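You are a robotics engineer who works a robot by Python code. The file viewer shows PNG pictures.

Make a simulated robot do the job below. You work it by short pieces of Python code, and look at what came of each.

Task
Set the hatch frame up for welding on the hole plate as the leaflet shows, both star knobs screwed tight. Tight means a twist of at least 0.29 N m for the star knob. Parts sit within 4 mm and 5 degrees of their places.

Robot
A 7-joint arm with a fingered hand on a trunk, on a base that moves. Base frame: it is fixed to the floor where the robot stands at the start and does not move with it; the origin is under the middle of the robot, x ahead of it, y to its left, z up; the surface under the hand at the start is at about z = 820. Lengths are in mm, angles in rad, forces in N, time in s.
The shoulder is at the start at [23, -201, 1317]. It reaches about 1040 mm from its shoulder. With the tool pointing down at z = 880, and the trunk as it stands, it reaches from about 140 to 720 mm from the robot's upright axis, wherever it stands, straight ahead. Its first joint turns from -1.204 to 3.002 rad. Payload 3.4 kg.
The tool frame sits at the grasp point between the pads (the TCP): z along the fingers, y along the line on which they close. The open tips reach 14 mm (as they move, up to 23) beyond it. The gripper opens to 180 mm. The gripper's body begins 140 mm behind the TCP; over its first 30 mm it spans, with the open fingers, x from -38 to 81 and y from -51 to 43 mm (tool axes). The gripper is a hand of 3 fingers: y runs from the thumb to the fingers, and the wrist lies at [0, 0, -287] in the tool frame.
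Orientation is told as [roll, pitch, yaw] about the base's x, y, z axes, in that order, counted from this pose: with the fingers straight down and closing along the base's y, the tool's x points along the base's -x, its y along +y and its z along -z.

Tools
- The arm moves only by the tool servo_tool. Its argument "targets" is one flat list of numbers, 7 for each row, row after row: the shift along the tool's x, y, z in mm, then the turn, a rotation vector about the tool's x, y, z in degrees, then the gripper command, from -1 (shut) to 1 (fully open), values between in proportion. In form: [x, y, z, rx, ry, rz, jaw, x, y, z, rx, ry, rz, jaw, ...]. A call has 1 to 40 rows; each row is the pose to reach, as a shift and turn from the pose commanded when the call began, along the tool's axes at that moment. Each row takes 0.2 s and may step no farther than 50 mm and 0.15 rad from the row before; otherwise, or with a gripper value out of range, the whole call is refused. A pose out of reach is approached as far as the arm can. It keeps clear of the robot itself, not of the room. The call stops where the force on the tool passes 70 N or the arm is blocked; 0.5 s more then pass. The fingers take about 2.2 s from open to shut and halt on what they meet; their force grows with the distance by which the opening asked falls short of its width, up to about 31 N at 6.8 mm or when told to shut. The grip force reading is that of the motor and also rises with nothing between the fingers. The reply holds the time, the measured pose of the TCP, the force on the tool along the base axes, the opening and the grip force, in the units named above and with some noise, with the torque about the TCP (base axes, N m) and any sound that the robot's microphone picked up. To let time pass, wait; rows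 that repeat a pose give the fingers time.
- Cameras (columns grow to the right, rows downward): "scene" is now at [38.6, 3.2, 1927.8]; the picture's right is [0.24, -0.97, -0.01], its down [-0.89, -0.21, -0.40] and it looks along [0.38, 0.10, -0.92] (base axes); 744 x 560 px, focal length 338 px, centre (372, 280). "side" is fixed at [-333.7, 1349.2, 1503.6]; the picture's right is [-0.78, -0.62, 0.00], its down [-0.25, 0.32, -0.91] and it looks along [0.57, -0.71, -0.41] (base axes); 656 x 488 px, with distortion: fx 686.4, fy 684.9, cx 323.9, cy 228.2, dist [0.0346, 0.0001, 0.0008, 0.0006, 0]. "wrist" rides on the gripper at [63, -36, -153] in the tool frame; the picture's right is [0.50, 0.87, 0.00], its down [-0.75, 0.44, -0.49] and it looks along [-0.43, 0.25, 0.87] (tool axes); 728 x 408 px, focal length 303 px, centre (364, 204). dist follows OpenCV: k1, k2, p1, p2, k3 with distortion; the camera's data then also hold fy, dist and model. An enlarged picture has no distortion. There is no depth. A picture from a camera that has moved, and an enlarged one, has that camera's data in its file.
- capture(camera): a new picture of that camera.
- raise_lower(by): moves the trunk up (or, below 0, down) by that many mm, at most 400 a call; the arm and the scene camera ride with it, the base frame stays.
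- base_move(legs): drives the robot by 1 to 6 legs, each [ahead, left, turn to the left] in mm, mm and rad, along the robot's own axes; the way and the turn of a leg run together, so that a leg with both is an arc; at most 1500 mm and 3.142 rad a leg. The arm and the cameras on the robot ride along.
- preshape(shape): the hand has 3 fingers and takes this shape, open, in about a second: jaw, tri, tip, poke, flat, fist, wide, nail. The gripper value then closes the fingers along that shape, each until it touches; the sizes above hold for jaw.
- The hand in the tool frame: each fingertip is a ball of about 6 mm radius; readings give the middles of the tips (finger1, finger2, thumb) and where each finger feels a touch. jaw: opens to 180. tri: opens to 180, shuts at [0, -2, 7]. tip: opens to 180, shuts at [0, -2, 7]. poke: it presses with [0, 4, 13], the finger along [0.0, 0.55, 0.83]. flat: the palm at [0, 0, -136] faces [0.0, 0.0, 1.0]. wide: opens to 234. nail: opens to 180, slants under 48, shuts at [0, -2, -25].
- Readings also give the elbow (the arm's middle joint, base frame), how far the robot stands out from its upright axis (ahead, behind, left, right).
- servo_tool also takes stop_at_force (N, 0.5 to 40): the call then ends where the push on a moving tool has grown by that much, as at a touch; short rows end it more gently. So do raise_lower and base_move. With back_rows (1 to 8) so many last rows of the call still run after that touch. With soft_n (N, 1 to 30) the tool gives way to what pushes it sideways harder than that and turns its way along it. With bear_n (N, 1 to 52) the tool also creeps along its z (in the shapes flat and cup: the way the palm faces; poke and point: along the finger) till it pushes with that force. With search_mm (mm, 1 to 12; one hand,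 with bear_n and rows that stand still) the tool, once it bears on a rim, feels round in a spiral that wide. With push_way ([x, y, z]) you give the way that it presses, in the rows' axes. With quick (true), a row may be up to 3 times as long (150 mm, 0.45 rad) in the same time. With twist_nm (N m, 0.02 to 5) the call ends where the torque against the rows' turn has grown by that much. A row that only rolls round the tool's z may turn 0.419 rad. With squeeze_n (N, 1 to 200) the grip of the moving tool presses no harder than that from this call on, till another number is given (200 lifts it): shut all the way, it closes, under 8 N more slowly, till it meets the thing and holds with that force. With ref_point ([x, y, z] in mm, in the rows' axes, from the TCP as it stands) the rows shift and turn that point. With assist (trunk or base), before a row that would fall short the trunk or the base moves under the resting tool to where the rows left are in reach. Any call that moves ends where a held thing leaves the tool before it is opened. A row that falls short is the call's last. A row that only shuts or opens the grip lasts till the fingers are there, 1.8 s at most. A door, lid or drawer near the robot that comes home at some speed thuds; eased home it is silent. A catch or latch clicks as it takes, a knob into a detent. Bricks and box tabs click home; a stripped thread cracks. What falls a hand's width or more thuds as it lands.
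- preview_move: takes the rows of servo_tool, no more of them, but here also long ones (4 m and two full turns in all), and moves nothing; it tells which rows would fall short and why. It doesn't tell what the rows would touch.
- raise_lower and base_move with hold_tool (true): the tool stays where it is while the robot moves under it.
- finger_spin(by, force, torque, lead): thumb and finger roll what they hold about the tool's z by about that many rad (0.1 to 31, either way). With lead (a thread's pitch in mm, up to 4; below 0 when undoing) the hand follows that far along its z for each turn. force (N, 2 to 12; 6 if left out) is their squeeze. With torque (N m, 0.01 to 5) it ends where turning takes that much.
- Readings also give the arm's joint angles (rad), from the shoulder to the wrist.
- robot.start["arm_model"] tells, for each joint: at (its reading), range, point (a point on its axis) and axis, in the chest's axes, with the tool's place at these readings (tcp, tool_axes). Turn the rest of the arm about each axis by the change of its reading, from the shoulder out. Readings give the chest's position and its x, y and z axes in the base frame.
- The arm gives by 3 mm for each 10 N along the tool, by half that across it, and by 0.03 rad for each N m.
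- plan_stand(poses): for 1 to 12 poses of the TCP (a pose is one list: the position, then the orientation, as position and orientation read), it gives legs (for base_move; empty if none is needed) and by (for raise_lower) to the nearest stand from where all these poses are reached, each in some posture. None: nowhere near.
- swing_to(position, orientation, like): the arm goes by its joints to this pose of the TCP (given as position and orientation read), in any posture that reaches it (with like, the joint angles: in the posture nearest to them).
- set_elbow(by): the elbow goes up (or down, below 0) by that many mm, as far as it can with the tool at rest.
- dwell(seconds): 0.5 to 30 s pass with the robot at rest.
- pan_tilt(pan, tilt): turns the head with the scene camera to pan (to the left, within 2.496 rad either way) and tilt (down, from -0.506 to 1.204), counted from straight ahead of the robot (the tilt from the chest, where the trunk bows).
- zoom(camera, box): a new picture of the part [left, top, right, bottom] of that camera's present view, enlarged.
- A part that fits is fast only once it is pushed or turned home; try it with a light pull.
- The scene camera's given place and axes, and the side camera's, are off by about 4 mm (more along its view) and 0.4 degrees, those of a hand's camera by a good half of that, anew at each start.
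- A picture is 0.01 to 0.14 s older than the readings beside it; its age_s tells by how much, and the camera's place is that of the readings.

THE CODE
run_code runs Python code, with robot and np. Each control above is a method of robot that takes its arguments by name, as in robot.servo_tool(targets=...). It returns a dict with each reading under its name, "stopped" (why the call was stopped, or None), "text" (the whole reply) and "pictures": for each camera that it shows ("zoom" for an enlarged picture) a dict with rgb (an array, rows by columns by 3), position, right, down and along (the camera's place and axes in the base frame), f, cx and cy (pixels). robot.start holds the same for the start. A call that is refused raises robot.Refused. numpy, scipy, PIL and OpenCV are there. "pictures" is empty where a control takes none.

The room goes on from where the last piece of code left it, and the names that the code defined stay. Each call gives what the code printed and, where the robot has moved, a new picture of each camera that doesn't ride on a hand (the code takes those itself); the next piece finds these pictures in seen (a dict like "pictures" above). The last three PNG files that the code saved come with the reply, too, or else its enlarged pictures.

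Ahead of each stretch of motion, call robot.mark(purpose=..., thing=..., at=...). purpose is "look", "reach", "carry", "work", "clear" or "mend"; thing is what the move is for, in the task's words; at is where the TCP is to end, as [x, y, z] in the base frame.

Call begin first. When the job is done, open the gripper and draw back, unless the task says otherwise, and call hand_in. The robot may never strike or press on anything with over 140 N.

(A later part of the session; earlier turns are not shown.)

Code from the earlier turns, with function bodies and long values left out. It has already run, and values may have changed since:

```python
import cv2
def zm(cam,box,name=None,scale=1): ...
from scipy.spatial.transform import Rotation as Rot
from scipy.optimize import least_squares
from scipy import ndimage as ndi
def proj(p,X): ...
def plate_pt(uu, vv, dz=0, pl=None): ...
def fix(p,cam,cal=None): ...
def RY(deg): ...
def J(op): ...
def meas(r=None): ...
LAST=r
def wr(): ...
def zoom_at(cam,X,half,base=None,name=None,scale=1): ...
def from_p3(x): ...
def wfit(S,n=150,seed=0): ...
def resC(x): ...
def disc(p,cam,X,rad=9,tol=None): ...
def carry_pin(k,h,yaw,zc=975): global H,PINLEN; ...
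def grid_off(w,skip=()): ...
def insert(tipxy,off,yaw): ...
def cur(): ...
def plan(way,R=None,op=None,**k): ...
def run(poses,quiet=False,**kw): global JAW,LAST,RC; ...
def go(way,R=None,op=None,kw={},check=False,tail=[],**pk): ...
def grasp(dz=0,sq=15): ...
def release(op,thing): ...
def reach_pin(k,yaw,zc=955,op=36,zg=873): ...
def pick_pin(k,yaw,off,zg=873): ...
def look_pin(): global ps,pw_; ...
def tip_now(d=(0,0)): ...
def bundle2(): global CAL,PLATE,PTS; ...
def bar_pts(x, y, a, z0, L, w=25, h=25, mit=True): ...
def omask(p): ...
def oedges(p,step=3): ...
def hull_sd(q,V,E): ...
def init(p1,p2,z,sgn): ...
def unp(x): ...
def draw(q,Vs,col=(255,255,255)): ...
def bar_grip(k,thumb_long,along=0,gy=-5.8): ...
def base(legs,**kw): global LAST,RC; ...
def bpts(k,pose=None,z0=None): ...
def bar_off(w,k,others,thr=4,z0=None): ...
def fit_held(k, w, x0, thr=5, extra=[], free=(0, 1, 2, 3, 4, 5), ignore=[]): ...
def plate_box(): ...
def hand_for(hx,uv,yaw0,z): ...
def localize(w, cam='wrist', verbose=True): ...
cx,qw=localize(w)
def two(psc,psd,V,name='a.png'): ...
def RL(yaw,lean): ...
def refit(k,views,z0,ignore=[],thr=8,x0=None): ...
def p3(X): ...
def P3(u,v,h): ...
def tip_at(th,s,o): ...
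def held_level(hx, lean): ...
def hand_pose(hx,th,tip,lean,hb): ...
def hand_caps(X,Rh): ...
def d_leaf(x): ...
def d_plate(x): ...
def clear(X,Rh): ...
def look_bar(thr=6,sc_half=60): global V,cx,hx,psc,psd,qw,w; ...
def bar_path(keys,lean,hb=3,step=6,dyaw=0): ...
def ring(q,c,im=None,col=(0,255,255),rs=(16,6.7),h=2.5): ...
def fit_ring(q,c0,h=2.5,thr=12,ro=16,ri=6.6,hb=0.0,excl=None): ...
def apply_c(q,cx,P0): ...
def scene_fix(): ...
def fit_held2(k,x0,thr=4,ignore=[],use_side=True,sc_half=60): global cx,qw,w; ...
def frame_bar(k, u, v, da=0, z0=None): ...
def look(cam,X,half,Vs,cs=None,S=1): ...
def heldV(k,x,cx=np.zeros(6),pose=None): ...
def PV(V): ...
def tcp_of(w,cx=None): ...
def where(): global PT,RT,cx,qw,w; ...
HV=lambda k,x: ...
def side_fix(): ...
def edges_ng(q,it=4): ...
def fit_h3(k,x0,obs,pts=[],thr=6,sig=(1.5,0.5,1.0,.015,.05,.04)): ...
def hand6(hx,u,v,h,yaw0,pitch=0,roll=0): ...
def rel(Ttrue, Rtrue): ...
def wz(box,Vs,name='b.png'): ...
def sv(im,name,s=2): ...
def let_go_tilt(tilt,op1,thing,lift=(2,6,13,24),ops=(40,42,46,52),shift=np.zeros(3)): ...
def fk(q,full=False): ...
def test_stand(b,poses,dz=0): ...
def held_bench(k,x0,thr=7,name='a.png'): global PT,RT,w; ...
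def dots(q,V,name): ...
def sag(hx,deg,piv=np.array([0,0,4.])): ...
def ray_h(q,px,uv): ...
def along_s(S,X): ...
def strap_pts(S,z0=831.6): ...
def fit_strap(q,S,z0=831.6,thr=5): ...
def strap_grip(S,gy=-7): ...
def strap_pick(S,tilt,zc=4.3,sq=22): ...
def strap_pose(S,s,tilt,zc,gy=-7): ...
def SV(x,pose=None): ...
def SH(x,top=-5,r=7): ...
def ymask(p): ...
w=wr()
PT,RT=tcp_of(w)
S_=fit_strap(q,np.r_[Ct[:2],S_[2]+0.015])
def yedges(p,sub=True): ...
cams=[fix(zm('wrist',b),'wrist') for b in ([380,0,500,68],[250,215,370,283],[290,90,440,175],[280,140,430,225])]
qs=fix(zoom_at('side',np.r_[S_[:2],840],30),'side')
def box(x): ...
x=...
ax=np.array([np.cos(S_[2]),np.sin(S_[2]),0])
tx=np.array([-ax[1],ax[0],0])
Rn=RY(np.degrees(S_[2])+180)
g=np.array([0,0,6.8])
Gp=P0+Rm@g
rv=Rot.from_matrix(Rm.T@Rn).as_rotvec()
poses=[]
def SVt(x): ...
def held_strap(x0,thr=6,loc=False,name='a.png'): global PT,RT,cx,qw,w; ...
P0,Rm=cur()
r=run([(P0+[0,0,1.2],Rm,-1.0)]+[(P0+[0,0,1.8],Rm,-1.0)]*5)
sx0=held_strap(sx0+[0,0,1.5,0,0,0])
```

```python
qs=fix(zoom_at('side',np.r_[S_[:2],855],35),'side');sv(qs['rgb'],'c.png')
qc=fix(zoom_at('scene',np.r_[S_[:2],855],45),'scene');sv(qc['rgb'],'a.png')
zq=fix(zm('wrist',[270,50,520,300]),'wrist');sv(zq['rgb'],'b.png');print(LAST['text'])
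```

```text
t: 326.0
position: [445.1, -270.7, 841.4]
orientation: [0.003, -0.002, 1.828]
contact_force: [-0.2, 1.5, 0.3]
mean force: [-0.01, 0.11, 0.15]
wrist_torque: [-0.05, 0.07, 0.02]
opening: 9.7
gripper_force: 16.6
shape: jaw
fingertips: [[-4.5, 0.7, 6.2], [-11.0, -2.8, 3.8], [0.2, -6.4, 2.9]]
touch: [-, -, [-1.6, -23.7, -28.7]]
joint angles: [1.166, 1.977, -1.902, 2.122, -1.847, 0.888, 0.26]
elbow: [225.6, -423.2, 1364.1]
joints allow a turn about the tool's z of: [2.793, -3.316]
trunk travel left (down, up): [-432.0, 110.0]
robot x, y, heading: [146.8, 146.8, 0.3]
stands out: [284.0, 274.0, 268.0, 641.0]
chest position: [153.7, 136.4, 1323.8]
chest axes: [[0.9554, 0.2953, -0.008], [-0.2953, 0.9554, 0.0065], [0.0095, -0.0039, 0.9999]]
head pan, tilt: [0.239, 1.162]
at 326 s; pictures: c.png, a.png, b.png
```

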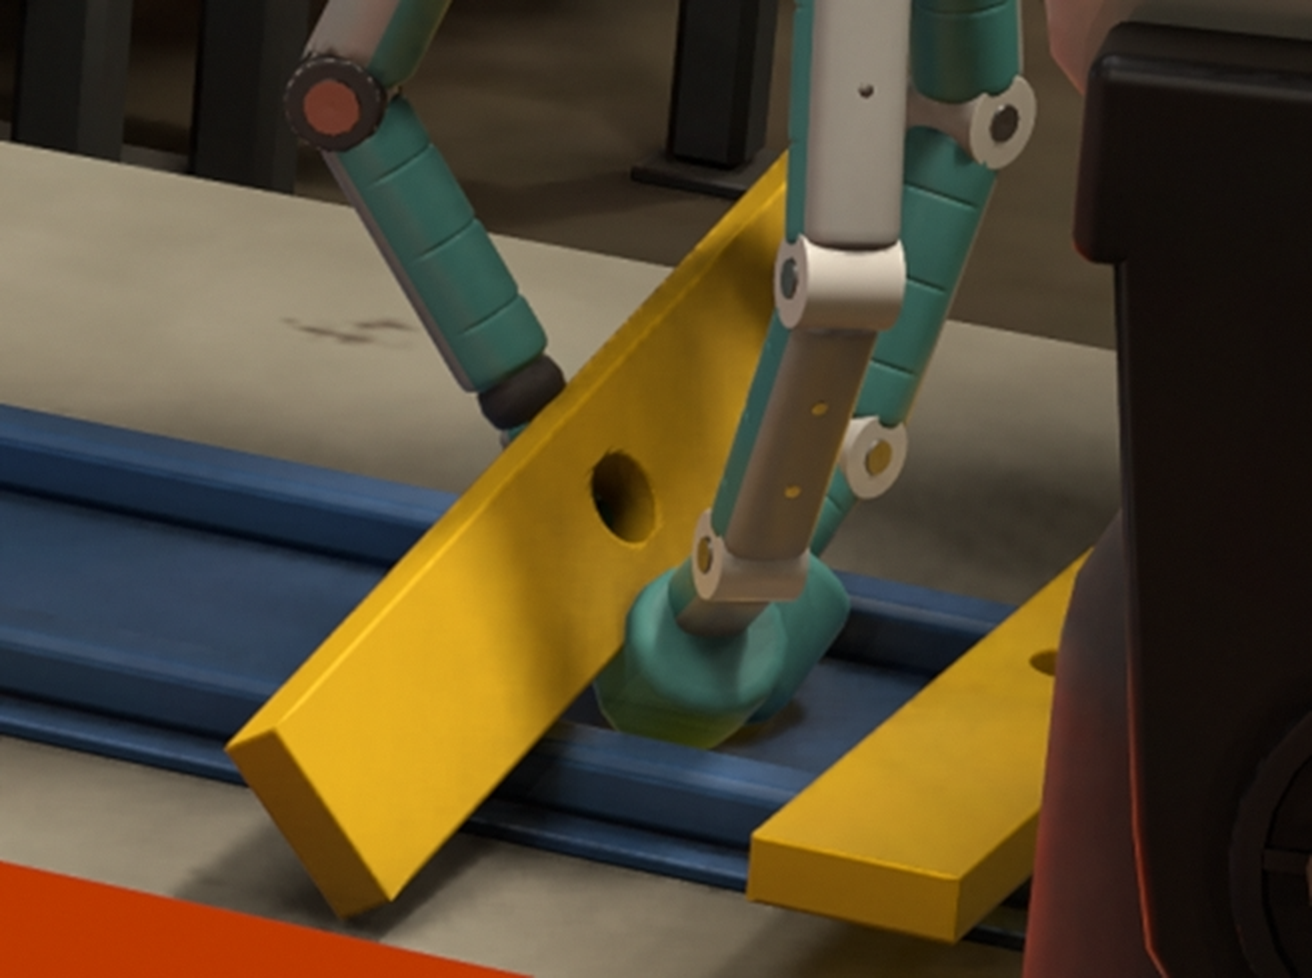

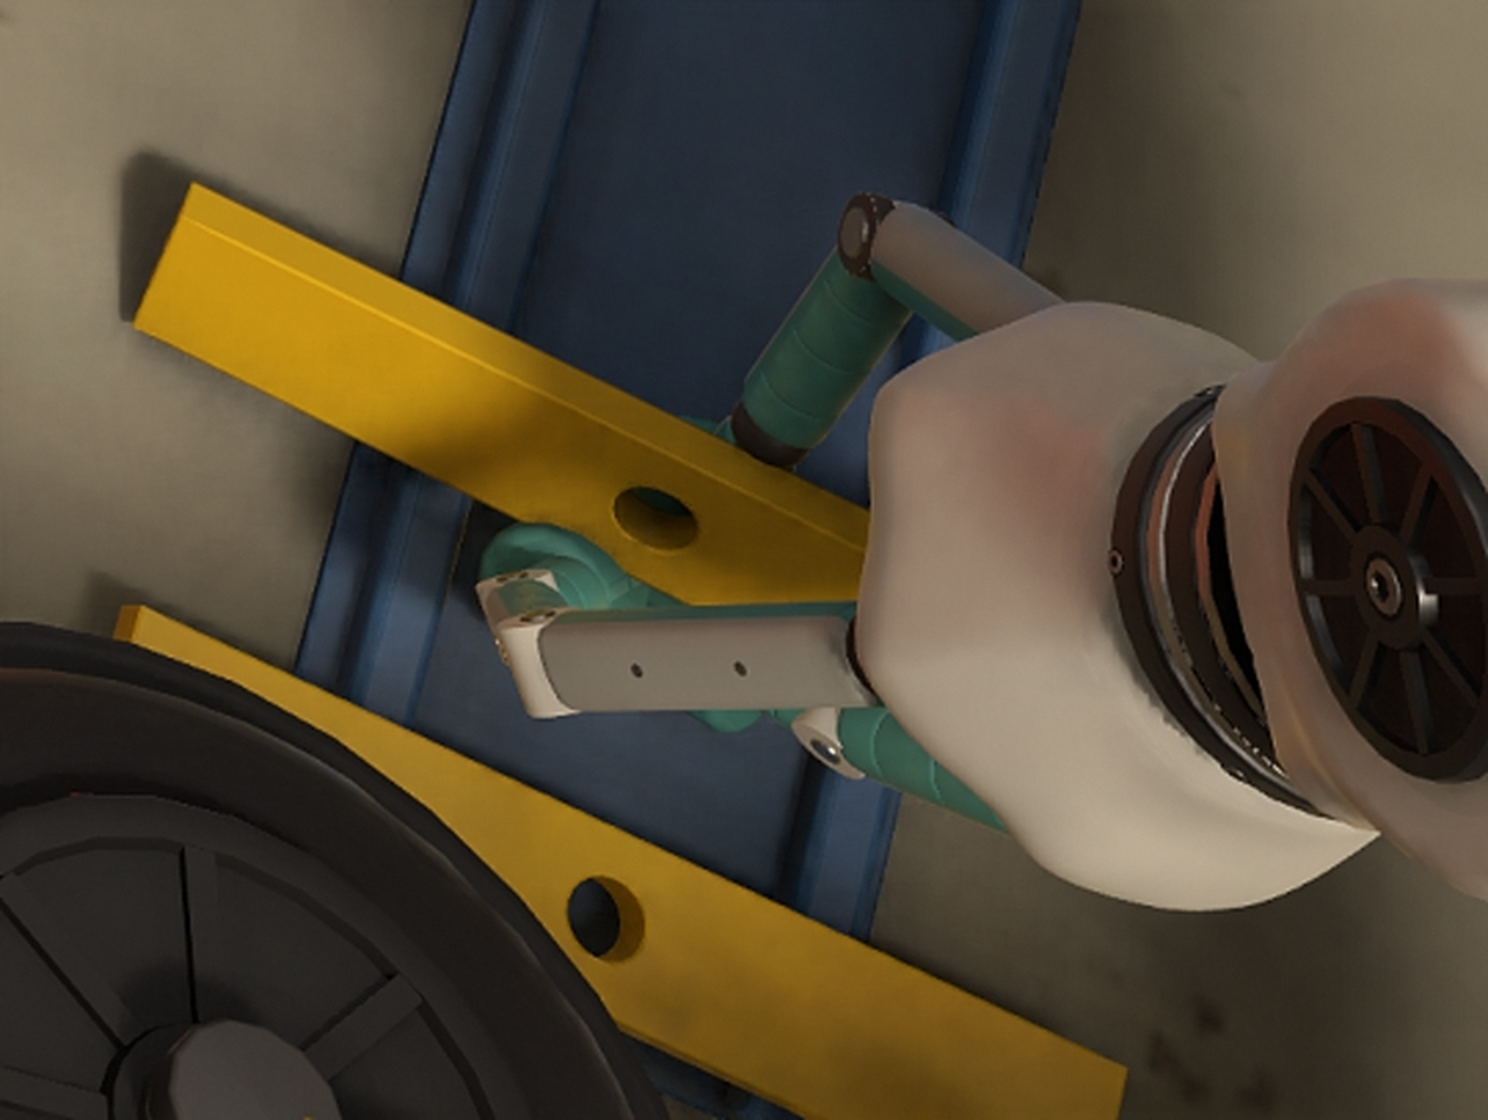

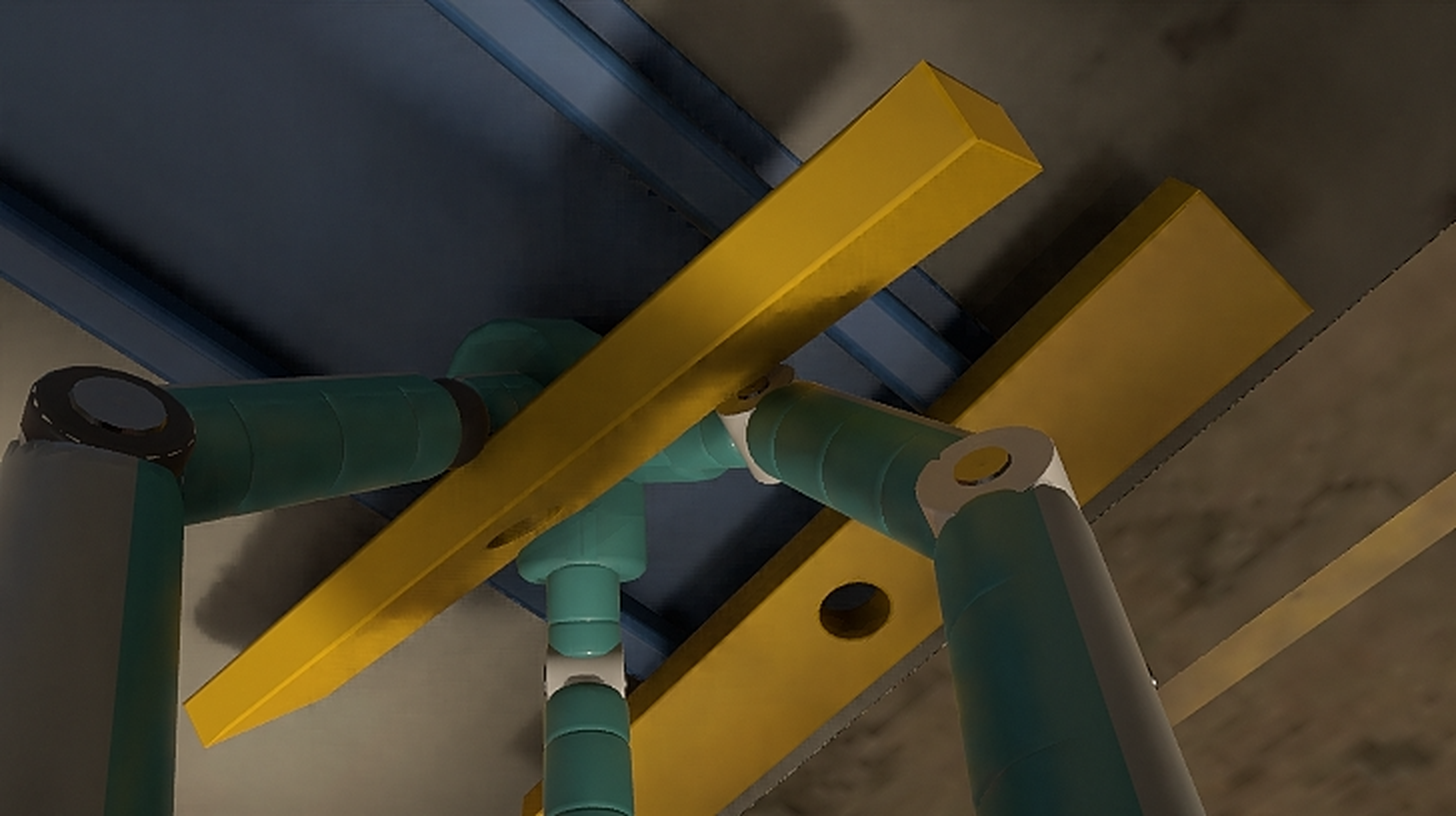

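```python
w=wr();PT,RT=tcp_of(w)
def SC(x,c): return PT+(np.array(c,float)*[87.5,15,5]@Rot.from_rotvec(x[3:6]).as_matrix().T+x[:3])@RT.T
# corners: x -1 left, y -1 thumb side, z -1 top face
cor=[(qs,(228,748),(-1,-1,1)),(qs,(276,729),(-1,-1,-1)),(qs,(390,900),(-1,1,-1)),(qs,(343,918),(-1,1,1)),(qc,(192,183),(-1,-1,1)),(qc,(182,217),(-1,-1,-1)),(qc,(135,325),(-1,1,-1)),(zq,(184,706),(-1,-1,1)),(zq,(207,748),(-1,-1,-1)),(zq,(923,61),(1,-1,1)),(zq,(979,139),(1,-1,-1)),(zq,(1042,167),(1,1,-1)),(zq,(1000,104),(1,1,1))]
s=least_squares(lambda x:np.concatenate([(proj(q_,SC(x,c))[0]-np.array(p_)/2)*(1 if q_ is zq else .3) for q_,p_,c in cor]),np.r_[-15,-10,-15,1.1,0,0.3]);xs=s.x
print(xs[:3],Rot.from_rotvec(xs[3:]).as_euler('xyz',degrees=True),np.abs(s.fun).max())
for c in [(a,b,c_) for a in (-1,0,1) for b in (-1,1) for c_ in (-1,1)]:
    X=SC(xs,c);print(c,(RT.T@(X-PT)).round(1),along_s(S_,X),X[2].round(1))
```

```text
[-13.846 -14.266 -14.453] [55.898 14.801 13.864] 1.1525549616369744
(-1, -1, -1) [-98.7 -39.6  -6.8] [-101.2   30.8] 848.6
(-1, -1, 1) [-95.4 -47.3  -1.4] [-97.8  38.5] 843.2
(-1, 1, -1) [-96.6 -21.8  17.2] [-99.1  12.8] 824.7
(-1, 1, 1) [-93.2 -29.5  22.6] [-95.7  20.5] 819.2
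(0, -1, -1) [-16.6 -19.3 -29.2] [-19.   10.6] 871.0
(0, -1, 1) [-13.2 -27.  -23.8] [-15.6  18.3] 865.5
(0, 1, -1) [-14.5  -1.5  -5.2] [-16.9  -7.3] 847.0
(0, 1, 1) [-11.1  -9.2   0.3] [-13.6   0.3] 841.6
(1, -1, -1) [ 65.5   0.9 -51.5] [63.2 -9.5] 893.3
(1, -1, 1) [ 68.9  -6.8 -46.1] [66.5 -1.9] 887.8
(1, 1, -1) [ 67.7  18.8 -27.5] [ 65.2 -27.5] 869.3
(1, 1, 1) [ 71.   11.1 -22.1] [ 68.6 -19.8] 863.9
at 326 s; pictures: none, as the robot has not moved
```

```python
P0,Rm=cur();robot.mark(purpose='mend',thing='yellow strap',at=[float(v) for v in P0])
poses=[(P0+[0,0,0.15*i]+0.35*i*tx,Rm,J(op)) for i,op in enumerate(np.linspace(10,44,11))]
r=run(poses);print(r['fingertips'],r.get('touch'))
def three(X):
    global qs,qc,zq,w,PT,RT
    w=wr();PT,RT=tcp_of(w)
    qs=fix(zoom_at('side',X,35),'side');sv(qs['rgb'],'c.png')
    qc=fix(zoom_at('scene',X,45),'scene');sv(qc['rgb'],'a.png')
    zq=fix(zm('wrist',[204,0,524,330]),'wrist');sv(zq['rgb'],'b.png')
three(np.r_[S_[:2],850])
```

```text
t 329.3 pos [ 449.7 -268.5  843.9] ori [  0.17  -0.11 104.62] F [1.2, 0.5, -0.6] T [0.01, 0.04, -0.05] op 39.5 gf 9.7 stop None
[[13.9, 12.8, 4.6], [-13.0, 8.6, 3.3], [-0.4, -28.1, 7.3]] [[15.2, 8.1, 5.2], [-12.6, 3.6, 4.2], [-1.3, -24.5, 6.7]]
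at 329 s; pictures: scene, side, c.png, a.png, b.png
```

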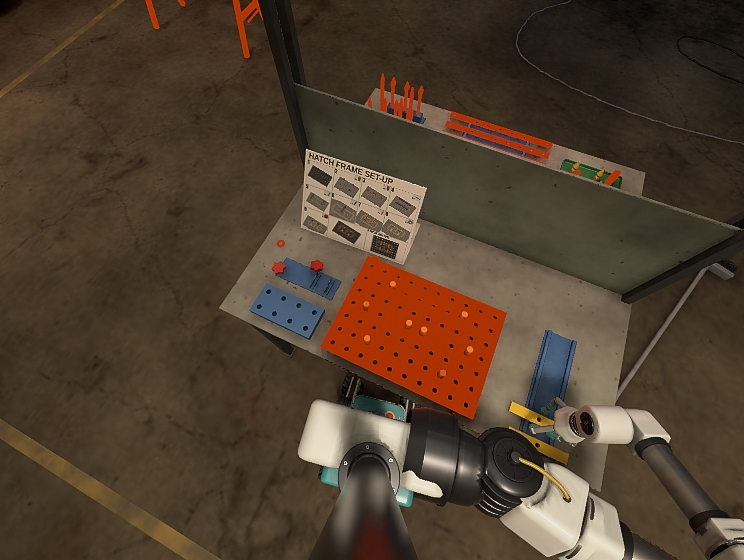

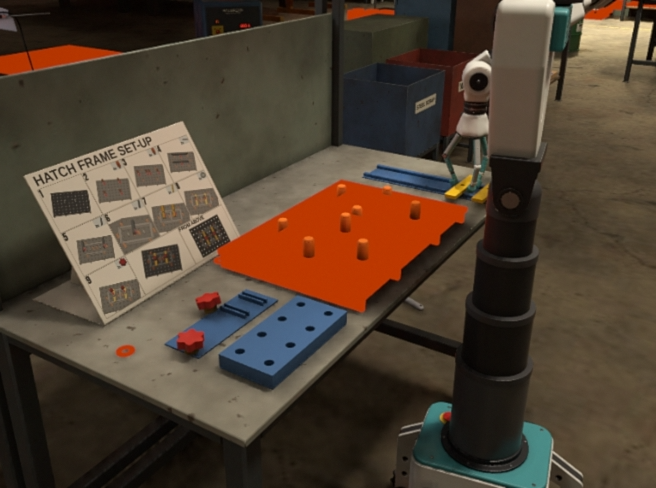

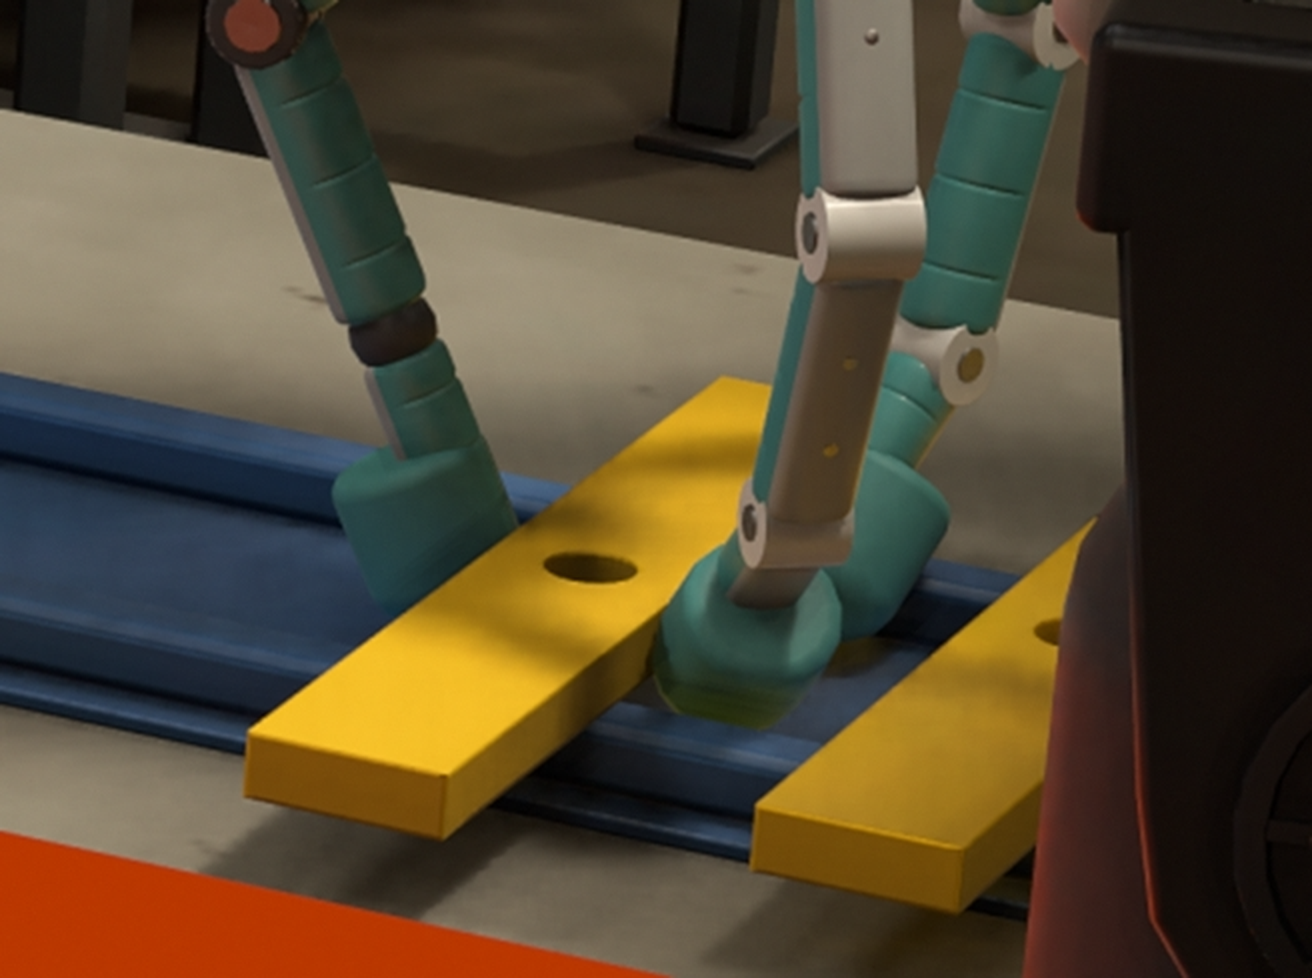

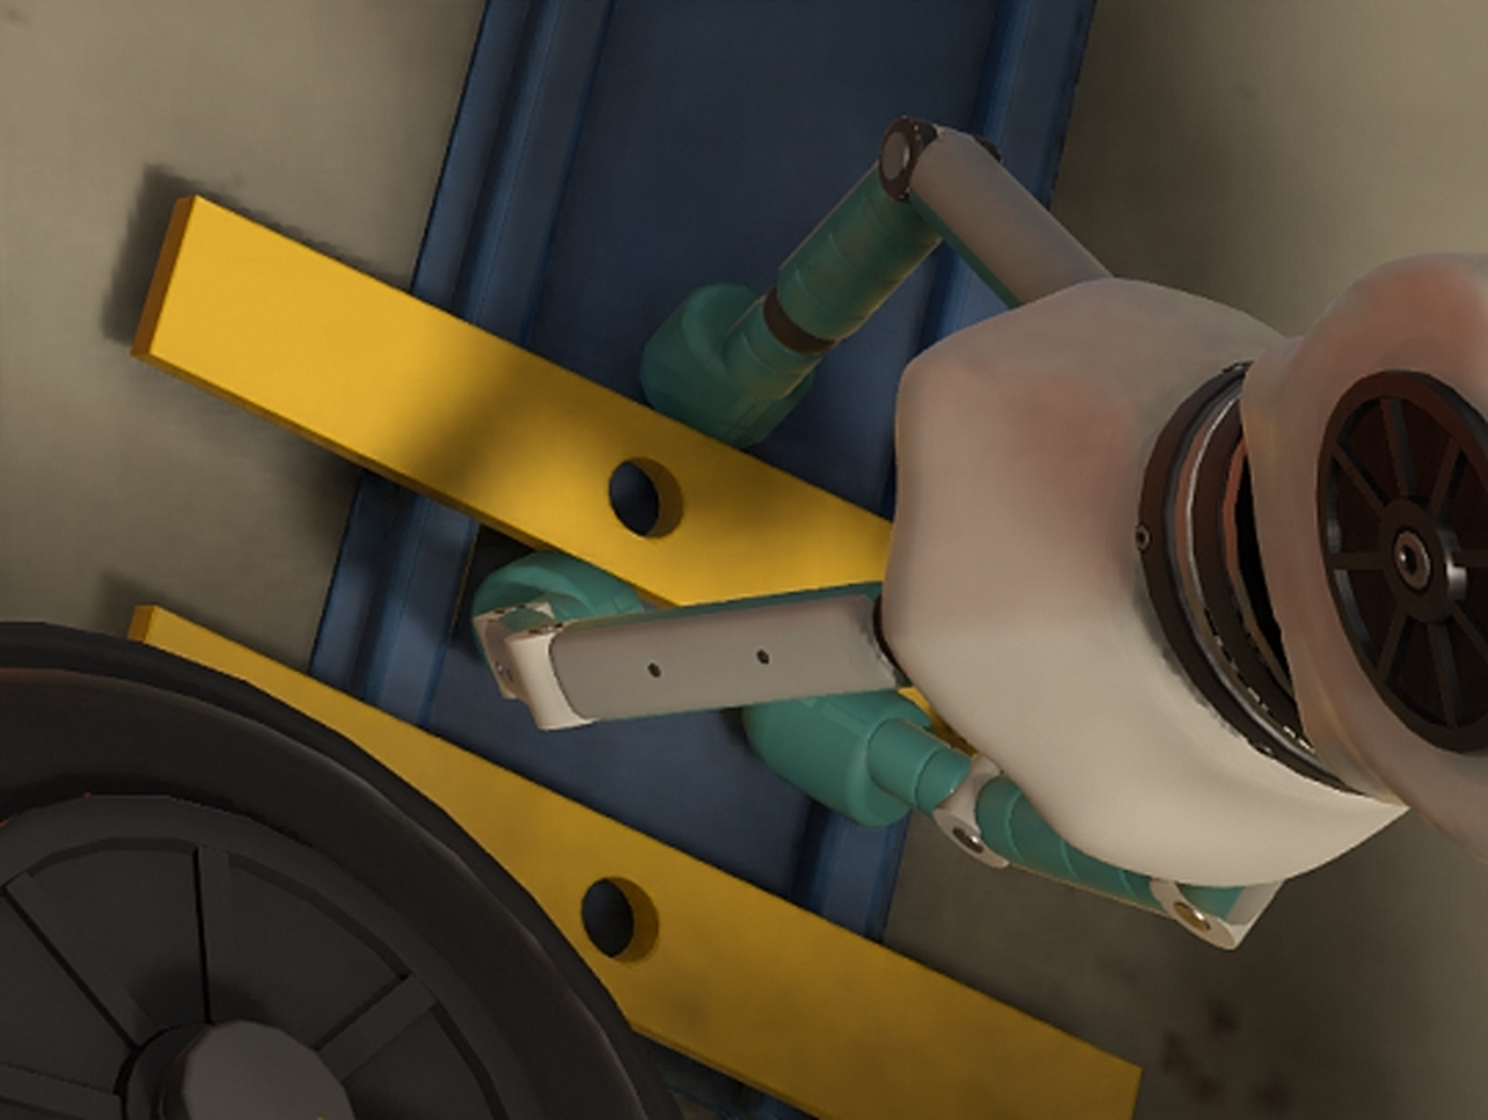

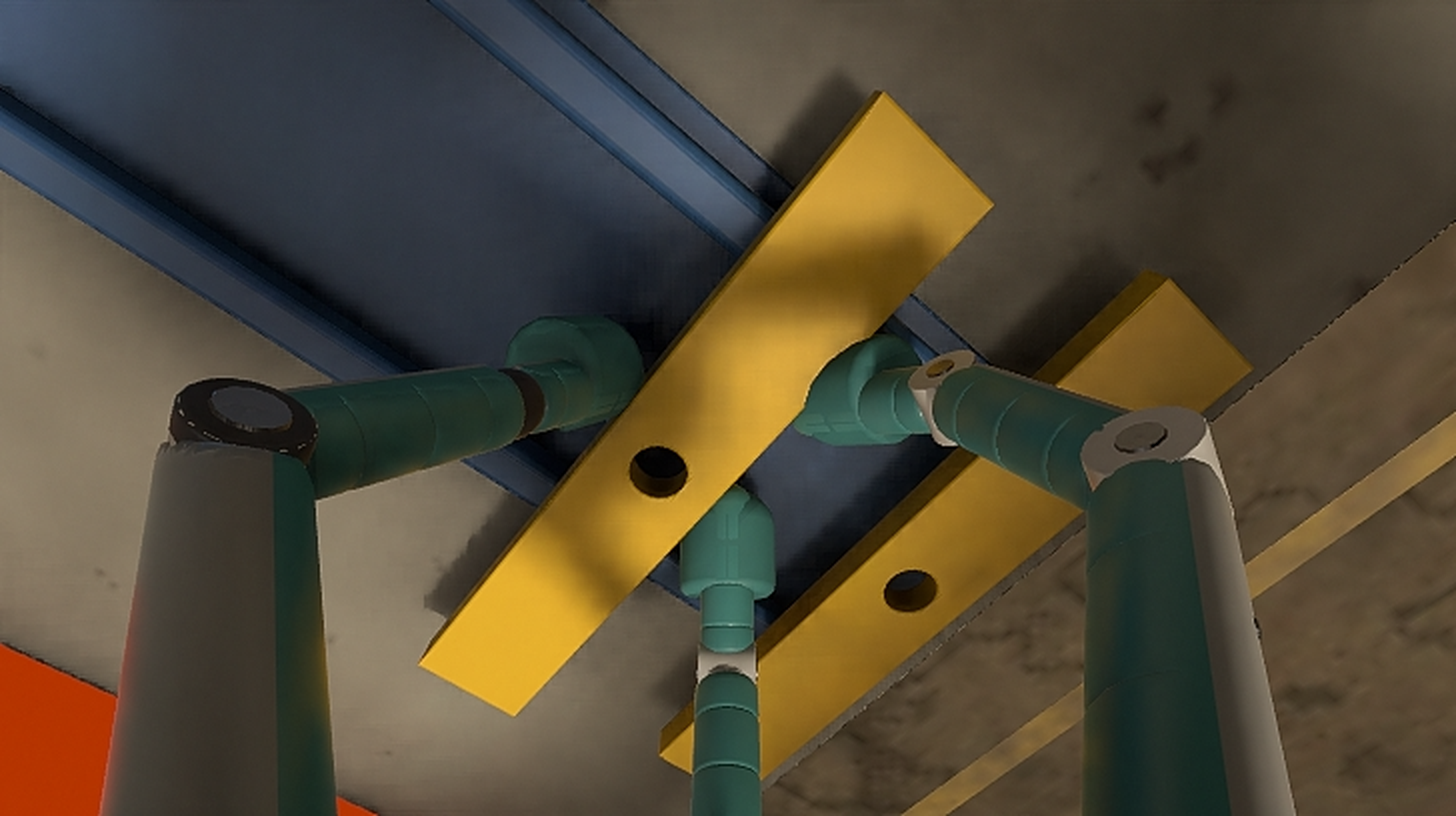

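```python
sx0=held_strap(np.r_[-12,-10,6.5,0,0,np.radians(9)],thr=7)
Rs=Rot.from_rotvec(sx0[3:]).as_matrix();print([(Rs.T@(np.array(f_)-sx0[:3])).round(1) for f_ in LAST['fingertips']])
```

```text
strap in hand [-13.547 -13.621   0.88 ] [-1.865  0.17   9.346] [526, 499] 0.091
[array([31.4, 21.5,  4.6]), array([ 4.1, 21.7,  3.1]), array([ 10.6, -16.6,   5.9])]
at 329 s; pictures: a.png
```

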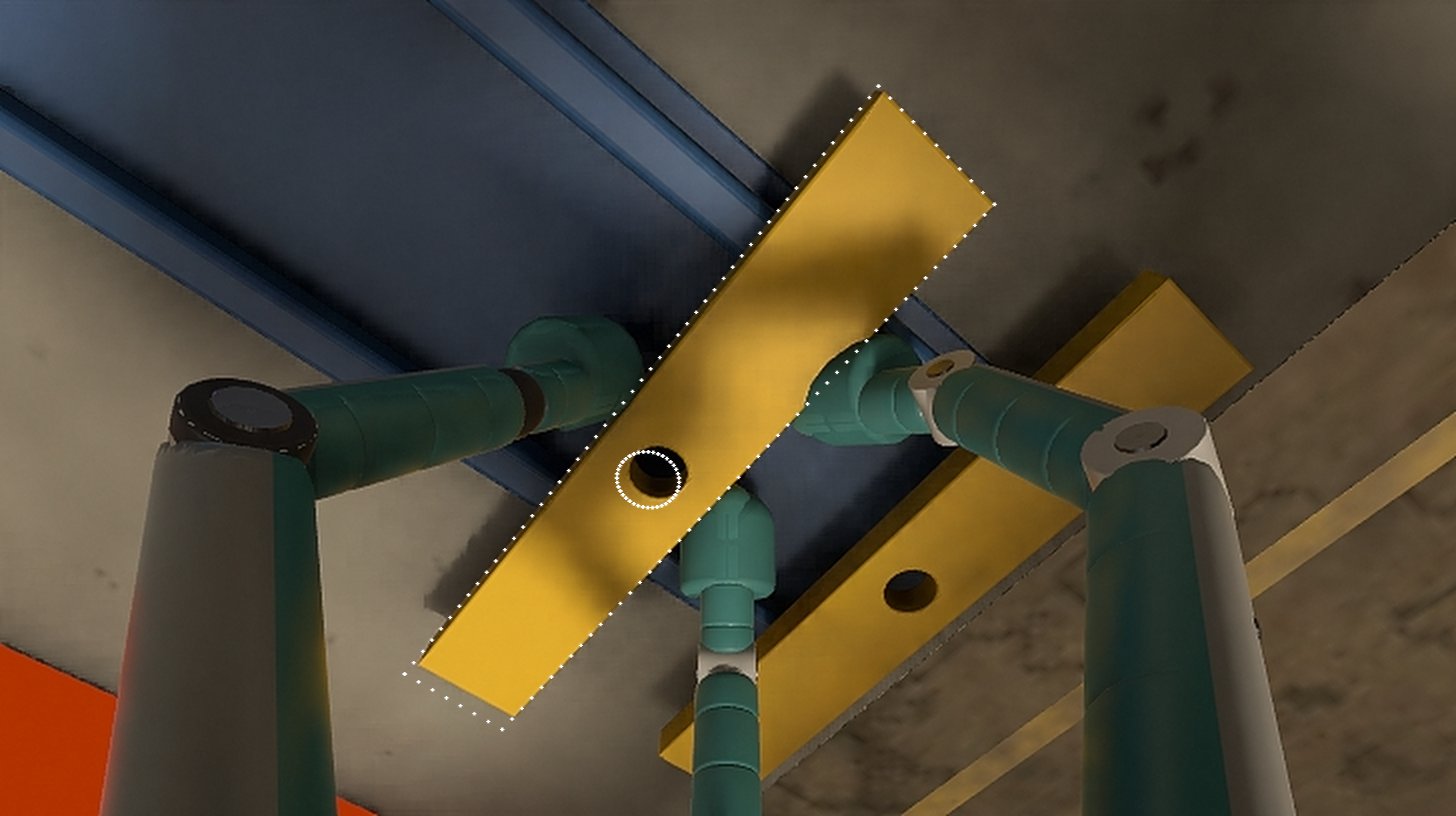

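```python
def hole_edge(q,c,rpx):
    a=q['rgb'].astype(float);Y=ndi.gaussian_filter(a[...,0]+a[...,1],0.8);out=[]
    for t in np.linspace(0,2*np.pi,72,endpoint=False):
        rr=np.linspace(0.55*rpx,1.6*rpx,80);S=ndi.map_coordinates(Y,[c[1]-.5+rr*np.sin(t),c[0]-.5+rr*np.cos(t)],order=1);g_=np.gradient(S);i=np.argmax(g_)
        if g_[i]>1: j=slice(max(0,i-4),i+5);r_=(rr[j]*np.maximum(g_[j],0)).sum()/np.maximum(g_[j],0).sum();out.append([c[0]+r_*np.cos(t),c[1]+r_*np.sin(t)])
    return np.array(out)
HR=7.0
def held_strap(x0,thr=6,loc=False,name='a.png',use_hole=True):
    global w,PT,RT,cx,qw,zq
    if loc: where()
    else: w=wr();PT,RT=tcp_of(w);cx=np.zeros(6)
    P0=meas()[0];q=apply_c(fix(w,'wrist'),cx,P0);c=proj(q,SVt(x0));lo=np.maximum(c.min(0)-15,0);hi=c.max(0)+15;m=(lo+hi)/2;ch=proj(q,SH(x0)).mean(0)
    cams=[apply_c(fix(zm('wrist',b),'wrist'),cx,P0) for b in ([lo[0],lo[1],hi[0],m[1]],[lo[0],m[1],hi[0],hi[1]],[ch[0]-60,ch[1]-34,ch[0]+60,ch[1]+34])]
    qh=cams.pop();Eh=None
    if use_hole:
        a=qh['rgb'].astype(float);Y=a[...,0]+a[...,1];c_=proj(qh,SH(x0));rp=np.ptp(c_[:,0])/2;c_=c_.mean(0);yy,xx=np.mgrid[:Y.shape[0],:Y.shape[1]];dd=np.hypot(xx-c_[0],yy-c_[1])
        mk=(Y<0.6*np.percentile(Y[dd<1.7*rp],70))&(dd<1.7*rp);lb,n=ndi.label(mk);mk=lb==(1+np.argmax(ndi.sum(mk,lb,range(1,n+1))));c_=np.array(ndi.center_of_mass(mk))[::-1]+.5
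        Eh=hole_edge(qh,c_,rp*0.95)
    obs=[(q_,yedges(q_)) for q_ in cams];xi=np.array(x0[:6],float);x=np.r_[xi,HR];rob=lambda e,f:np.sign(e)*f*np.sqrt(np.log1p((e/f)**2))
    def sd(q_,x,E):
        a=hull_sd(q_,SVt(x),E);b=hull_sd(q_,SV(x),E);return np.where(np.abs(a)<np.abs(b),a,b)
    for t in (thr*4,thr*2,thr,thr/2,1.5):
        sel=[E[np.abs(sd(q_,x,E))<t] for q_,E in obs]
        f=lambda x:np.concatenate([rob(sd(q_,x,E),t/3)*np.sqrt(100/max(100,len(E))) for (q_,_),E in zip(obs,sel)]+([rob(hull_sd(qh,SH(x,r=x[6]),Eh),t)*0.7] if use_hole else [])+[(x-np.r_[xi,HR])/[4,4,3,.05,.1,.1,.3]])
        s=least_squares(f,x,x_scale=[1,1,1,.01,.01,.01,1]);x=s.x
    print('  strap in hand',x[:3],np.degrees(x[3:6]),'hole r',x[6].round(2),[len(e) for e in sel],np.abs(s.fun).mean().round(3))
    zq=apply_c(fix(zm('wrist',[204,0,524,330]),'wrist'),cx,P0);dots(zq,[SVt(x),SH(x,r=x[6])],name);return x[:6]
sx0=held_strap(np.r_[-12,-11,6.5,0,0,np.radians(9)],thr=7)
Rs=Rot.from_rotvec(sx0[3:]).as_matrix();print([(Rs.T@(np.array(f_)-sx0[:3])).round(1) for f_ in LAST['fingertips']])
```

```text
strap in hand [-13.265 -11.766   6.176] [-0.332  0.063  9.402] hole r 6.73 [622, 663] 0.084
[array([30.8, 19.8, -1.4]), array([ 3.6, 20.1, -2.8]), array([ 10. , -18.2,   1. ])]
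at 329 s; pictures: a.png
```

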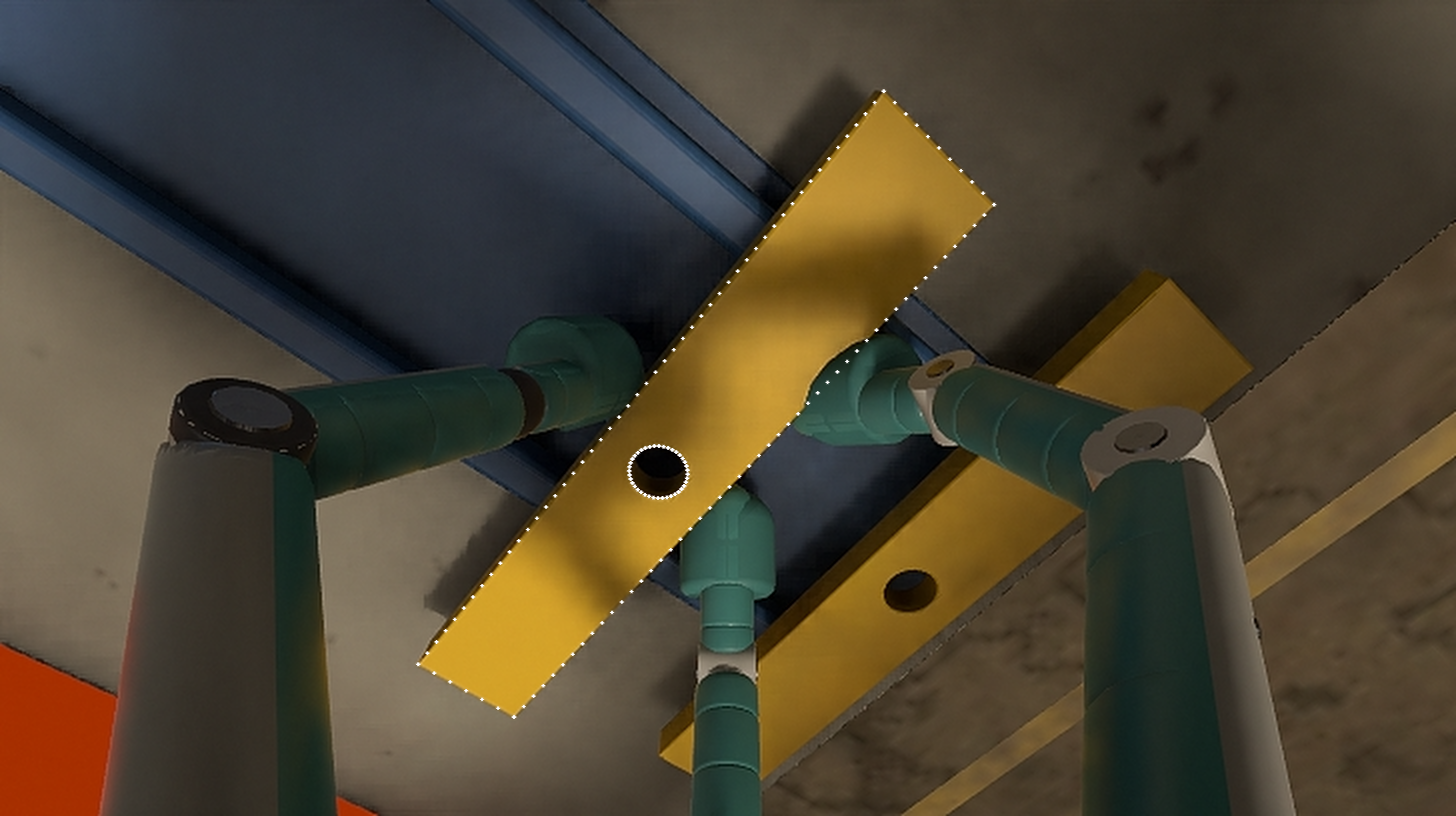

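```python
HR=6.75
P0,Rm=cur();r=run([(P0,Rm,-1.0)]*3+[(P0+[0,0,-.5],Rm,-1.0)]*2,squeeze_n=24);print(r['fingertips'],r.get('touch'))
def in_strap(x): Rs=Rot.from_rotvec(x[3:]).as_matrix();print('  tips in strap',[(Rs.T@(np.array(f_)-x[:3])).round(1) for f_ in LAST['fingertips']])
sx0=held_strap(sx0,thr=7);in_strap(sx0)
```

```text
t 330.4 pos [ 449.3 -268.7  843.7] ori [  0.06  -0.11 104.62] F [-1.6, -0.4, -1.1] T [0.0, -0.02, -0.03] op 35.9 gf 16.7 stop None
[[6.7, 9.6, 4.2], [-8.2, 9.0, 4.7], [0.0, -26.6, 6.0]] [[6.7, 6.2, 4.1], [-8.2, 5.0, 4.2], [0.5, -24.3, 5.4]]
  strap in hand [-11.704 -10.692   5.878] [-0.994  0.089  4.328] hole r 6.73 [738, 604] 0.126
  tips in strap [array([19.9, 18.9, -1.3]), array([ 5. , 19.4, -0.8]), array([ 10.5, -16.7,  -0.1])]
at 330 s; pictures: scene, side, a.png
```

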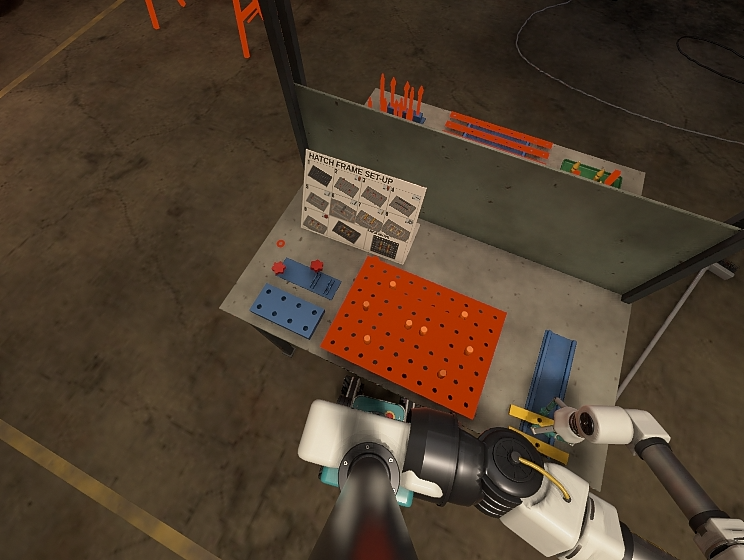

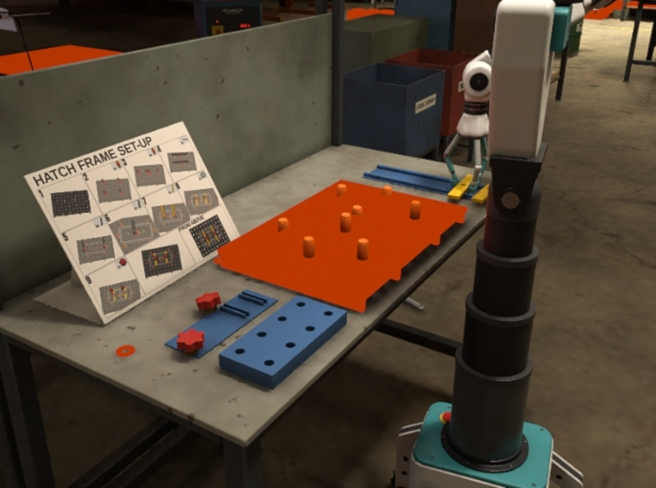

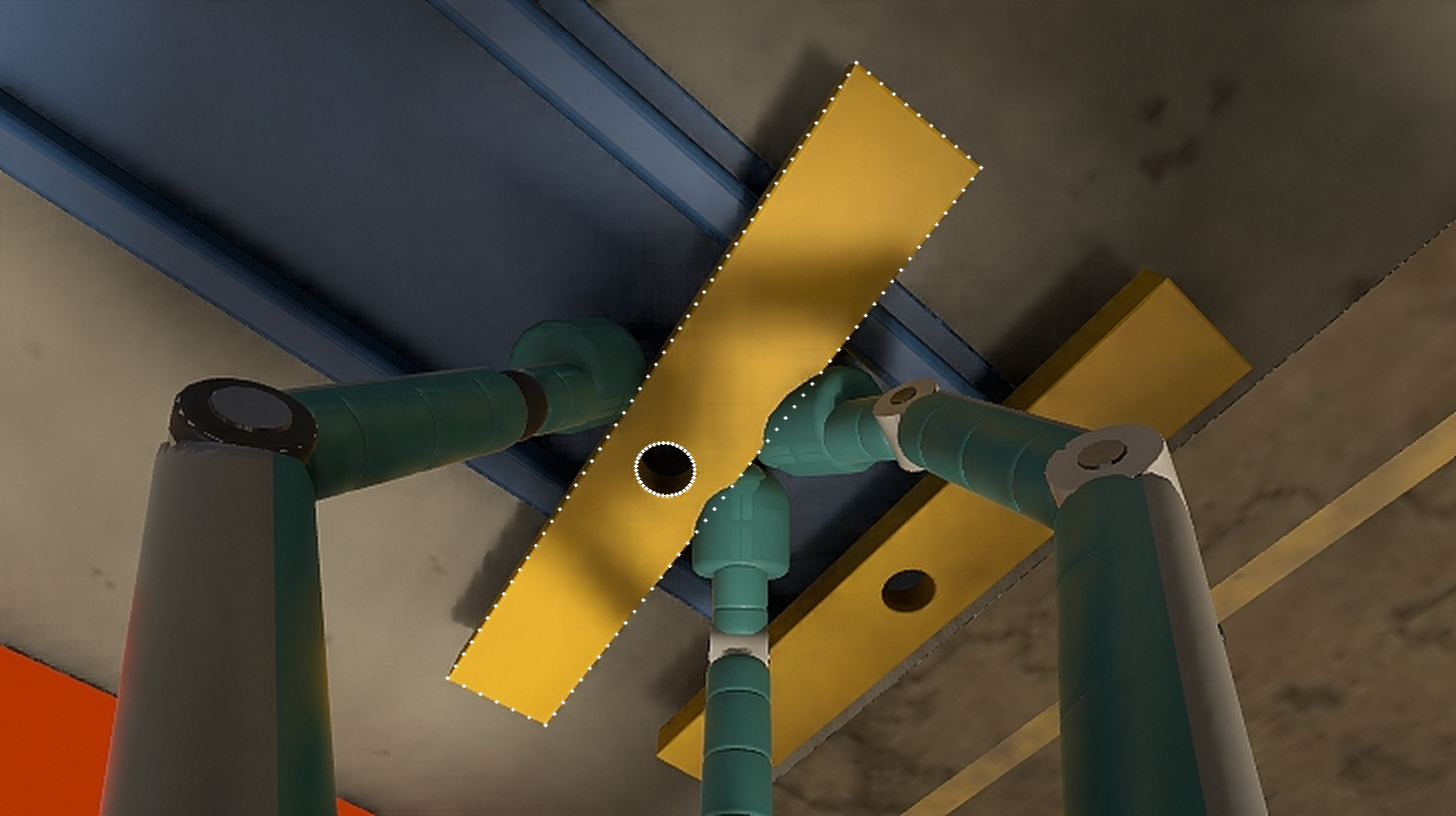

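```python
P0,Rm=cur();robot.mark(purpose='carry',thing='yellow strap',at=[float(v) for v in plate_pt(-66,11,36)])
r=go([P0+[0,0,35]],vmax=12,acc=4);print(r['fingertips'],r.get('touch'))
sx1=held_strap(sx0+[0,0,0.5,0,0.03,0],thr=7);in_strap(sx1)
```

```text
t 333.0 pos [ 446.6 -270.8  877.2] ori [  0.23   0.   104.62] F [0.4, 0.2, -3.5] T [-0.05, 0.04, -0.05] op 36.7 gf 23.9 stop None
[[7.1, 5.7, 4.3], [-7.2, 5.0, 3.3], [-0.5, -30.0, 6.4]] [[6.4, 2.4, 3.8], [-7.0, 1.6, 3.5], [0.6, -28.3, 6.1]]
  strap in hand [-11.272 -13.61    6.672] [-2.998  2.751  2.539] hole r 6.72 [758, 600] 0.07
  tips in strap [array([19.3, 18.5, -0.5]), array([ 5. , 18.6, -2.2]), array([ 10.1, -16.8,  -0.6])]
at 333 s; pictures: scene, side, a.png
```

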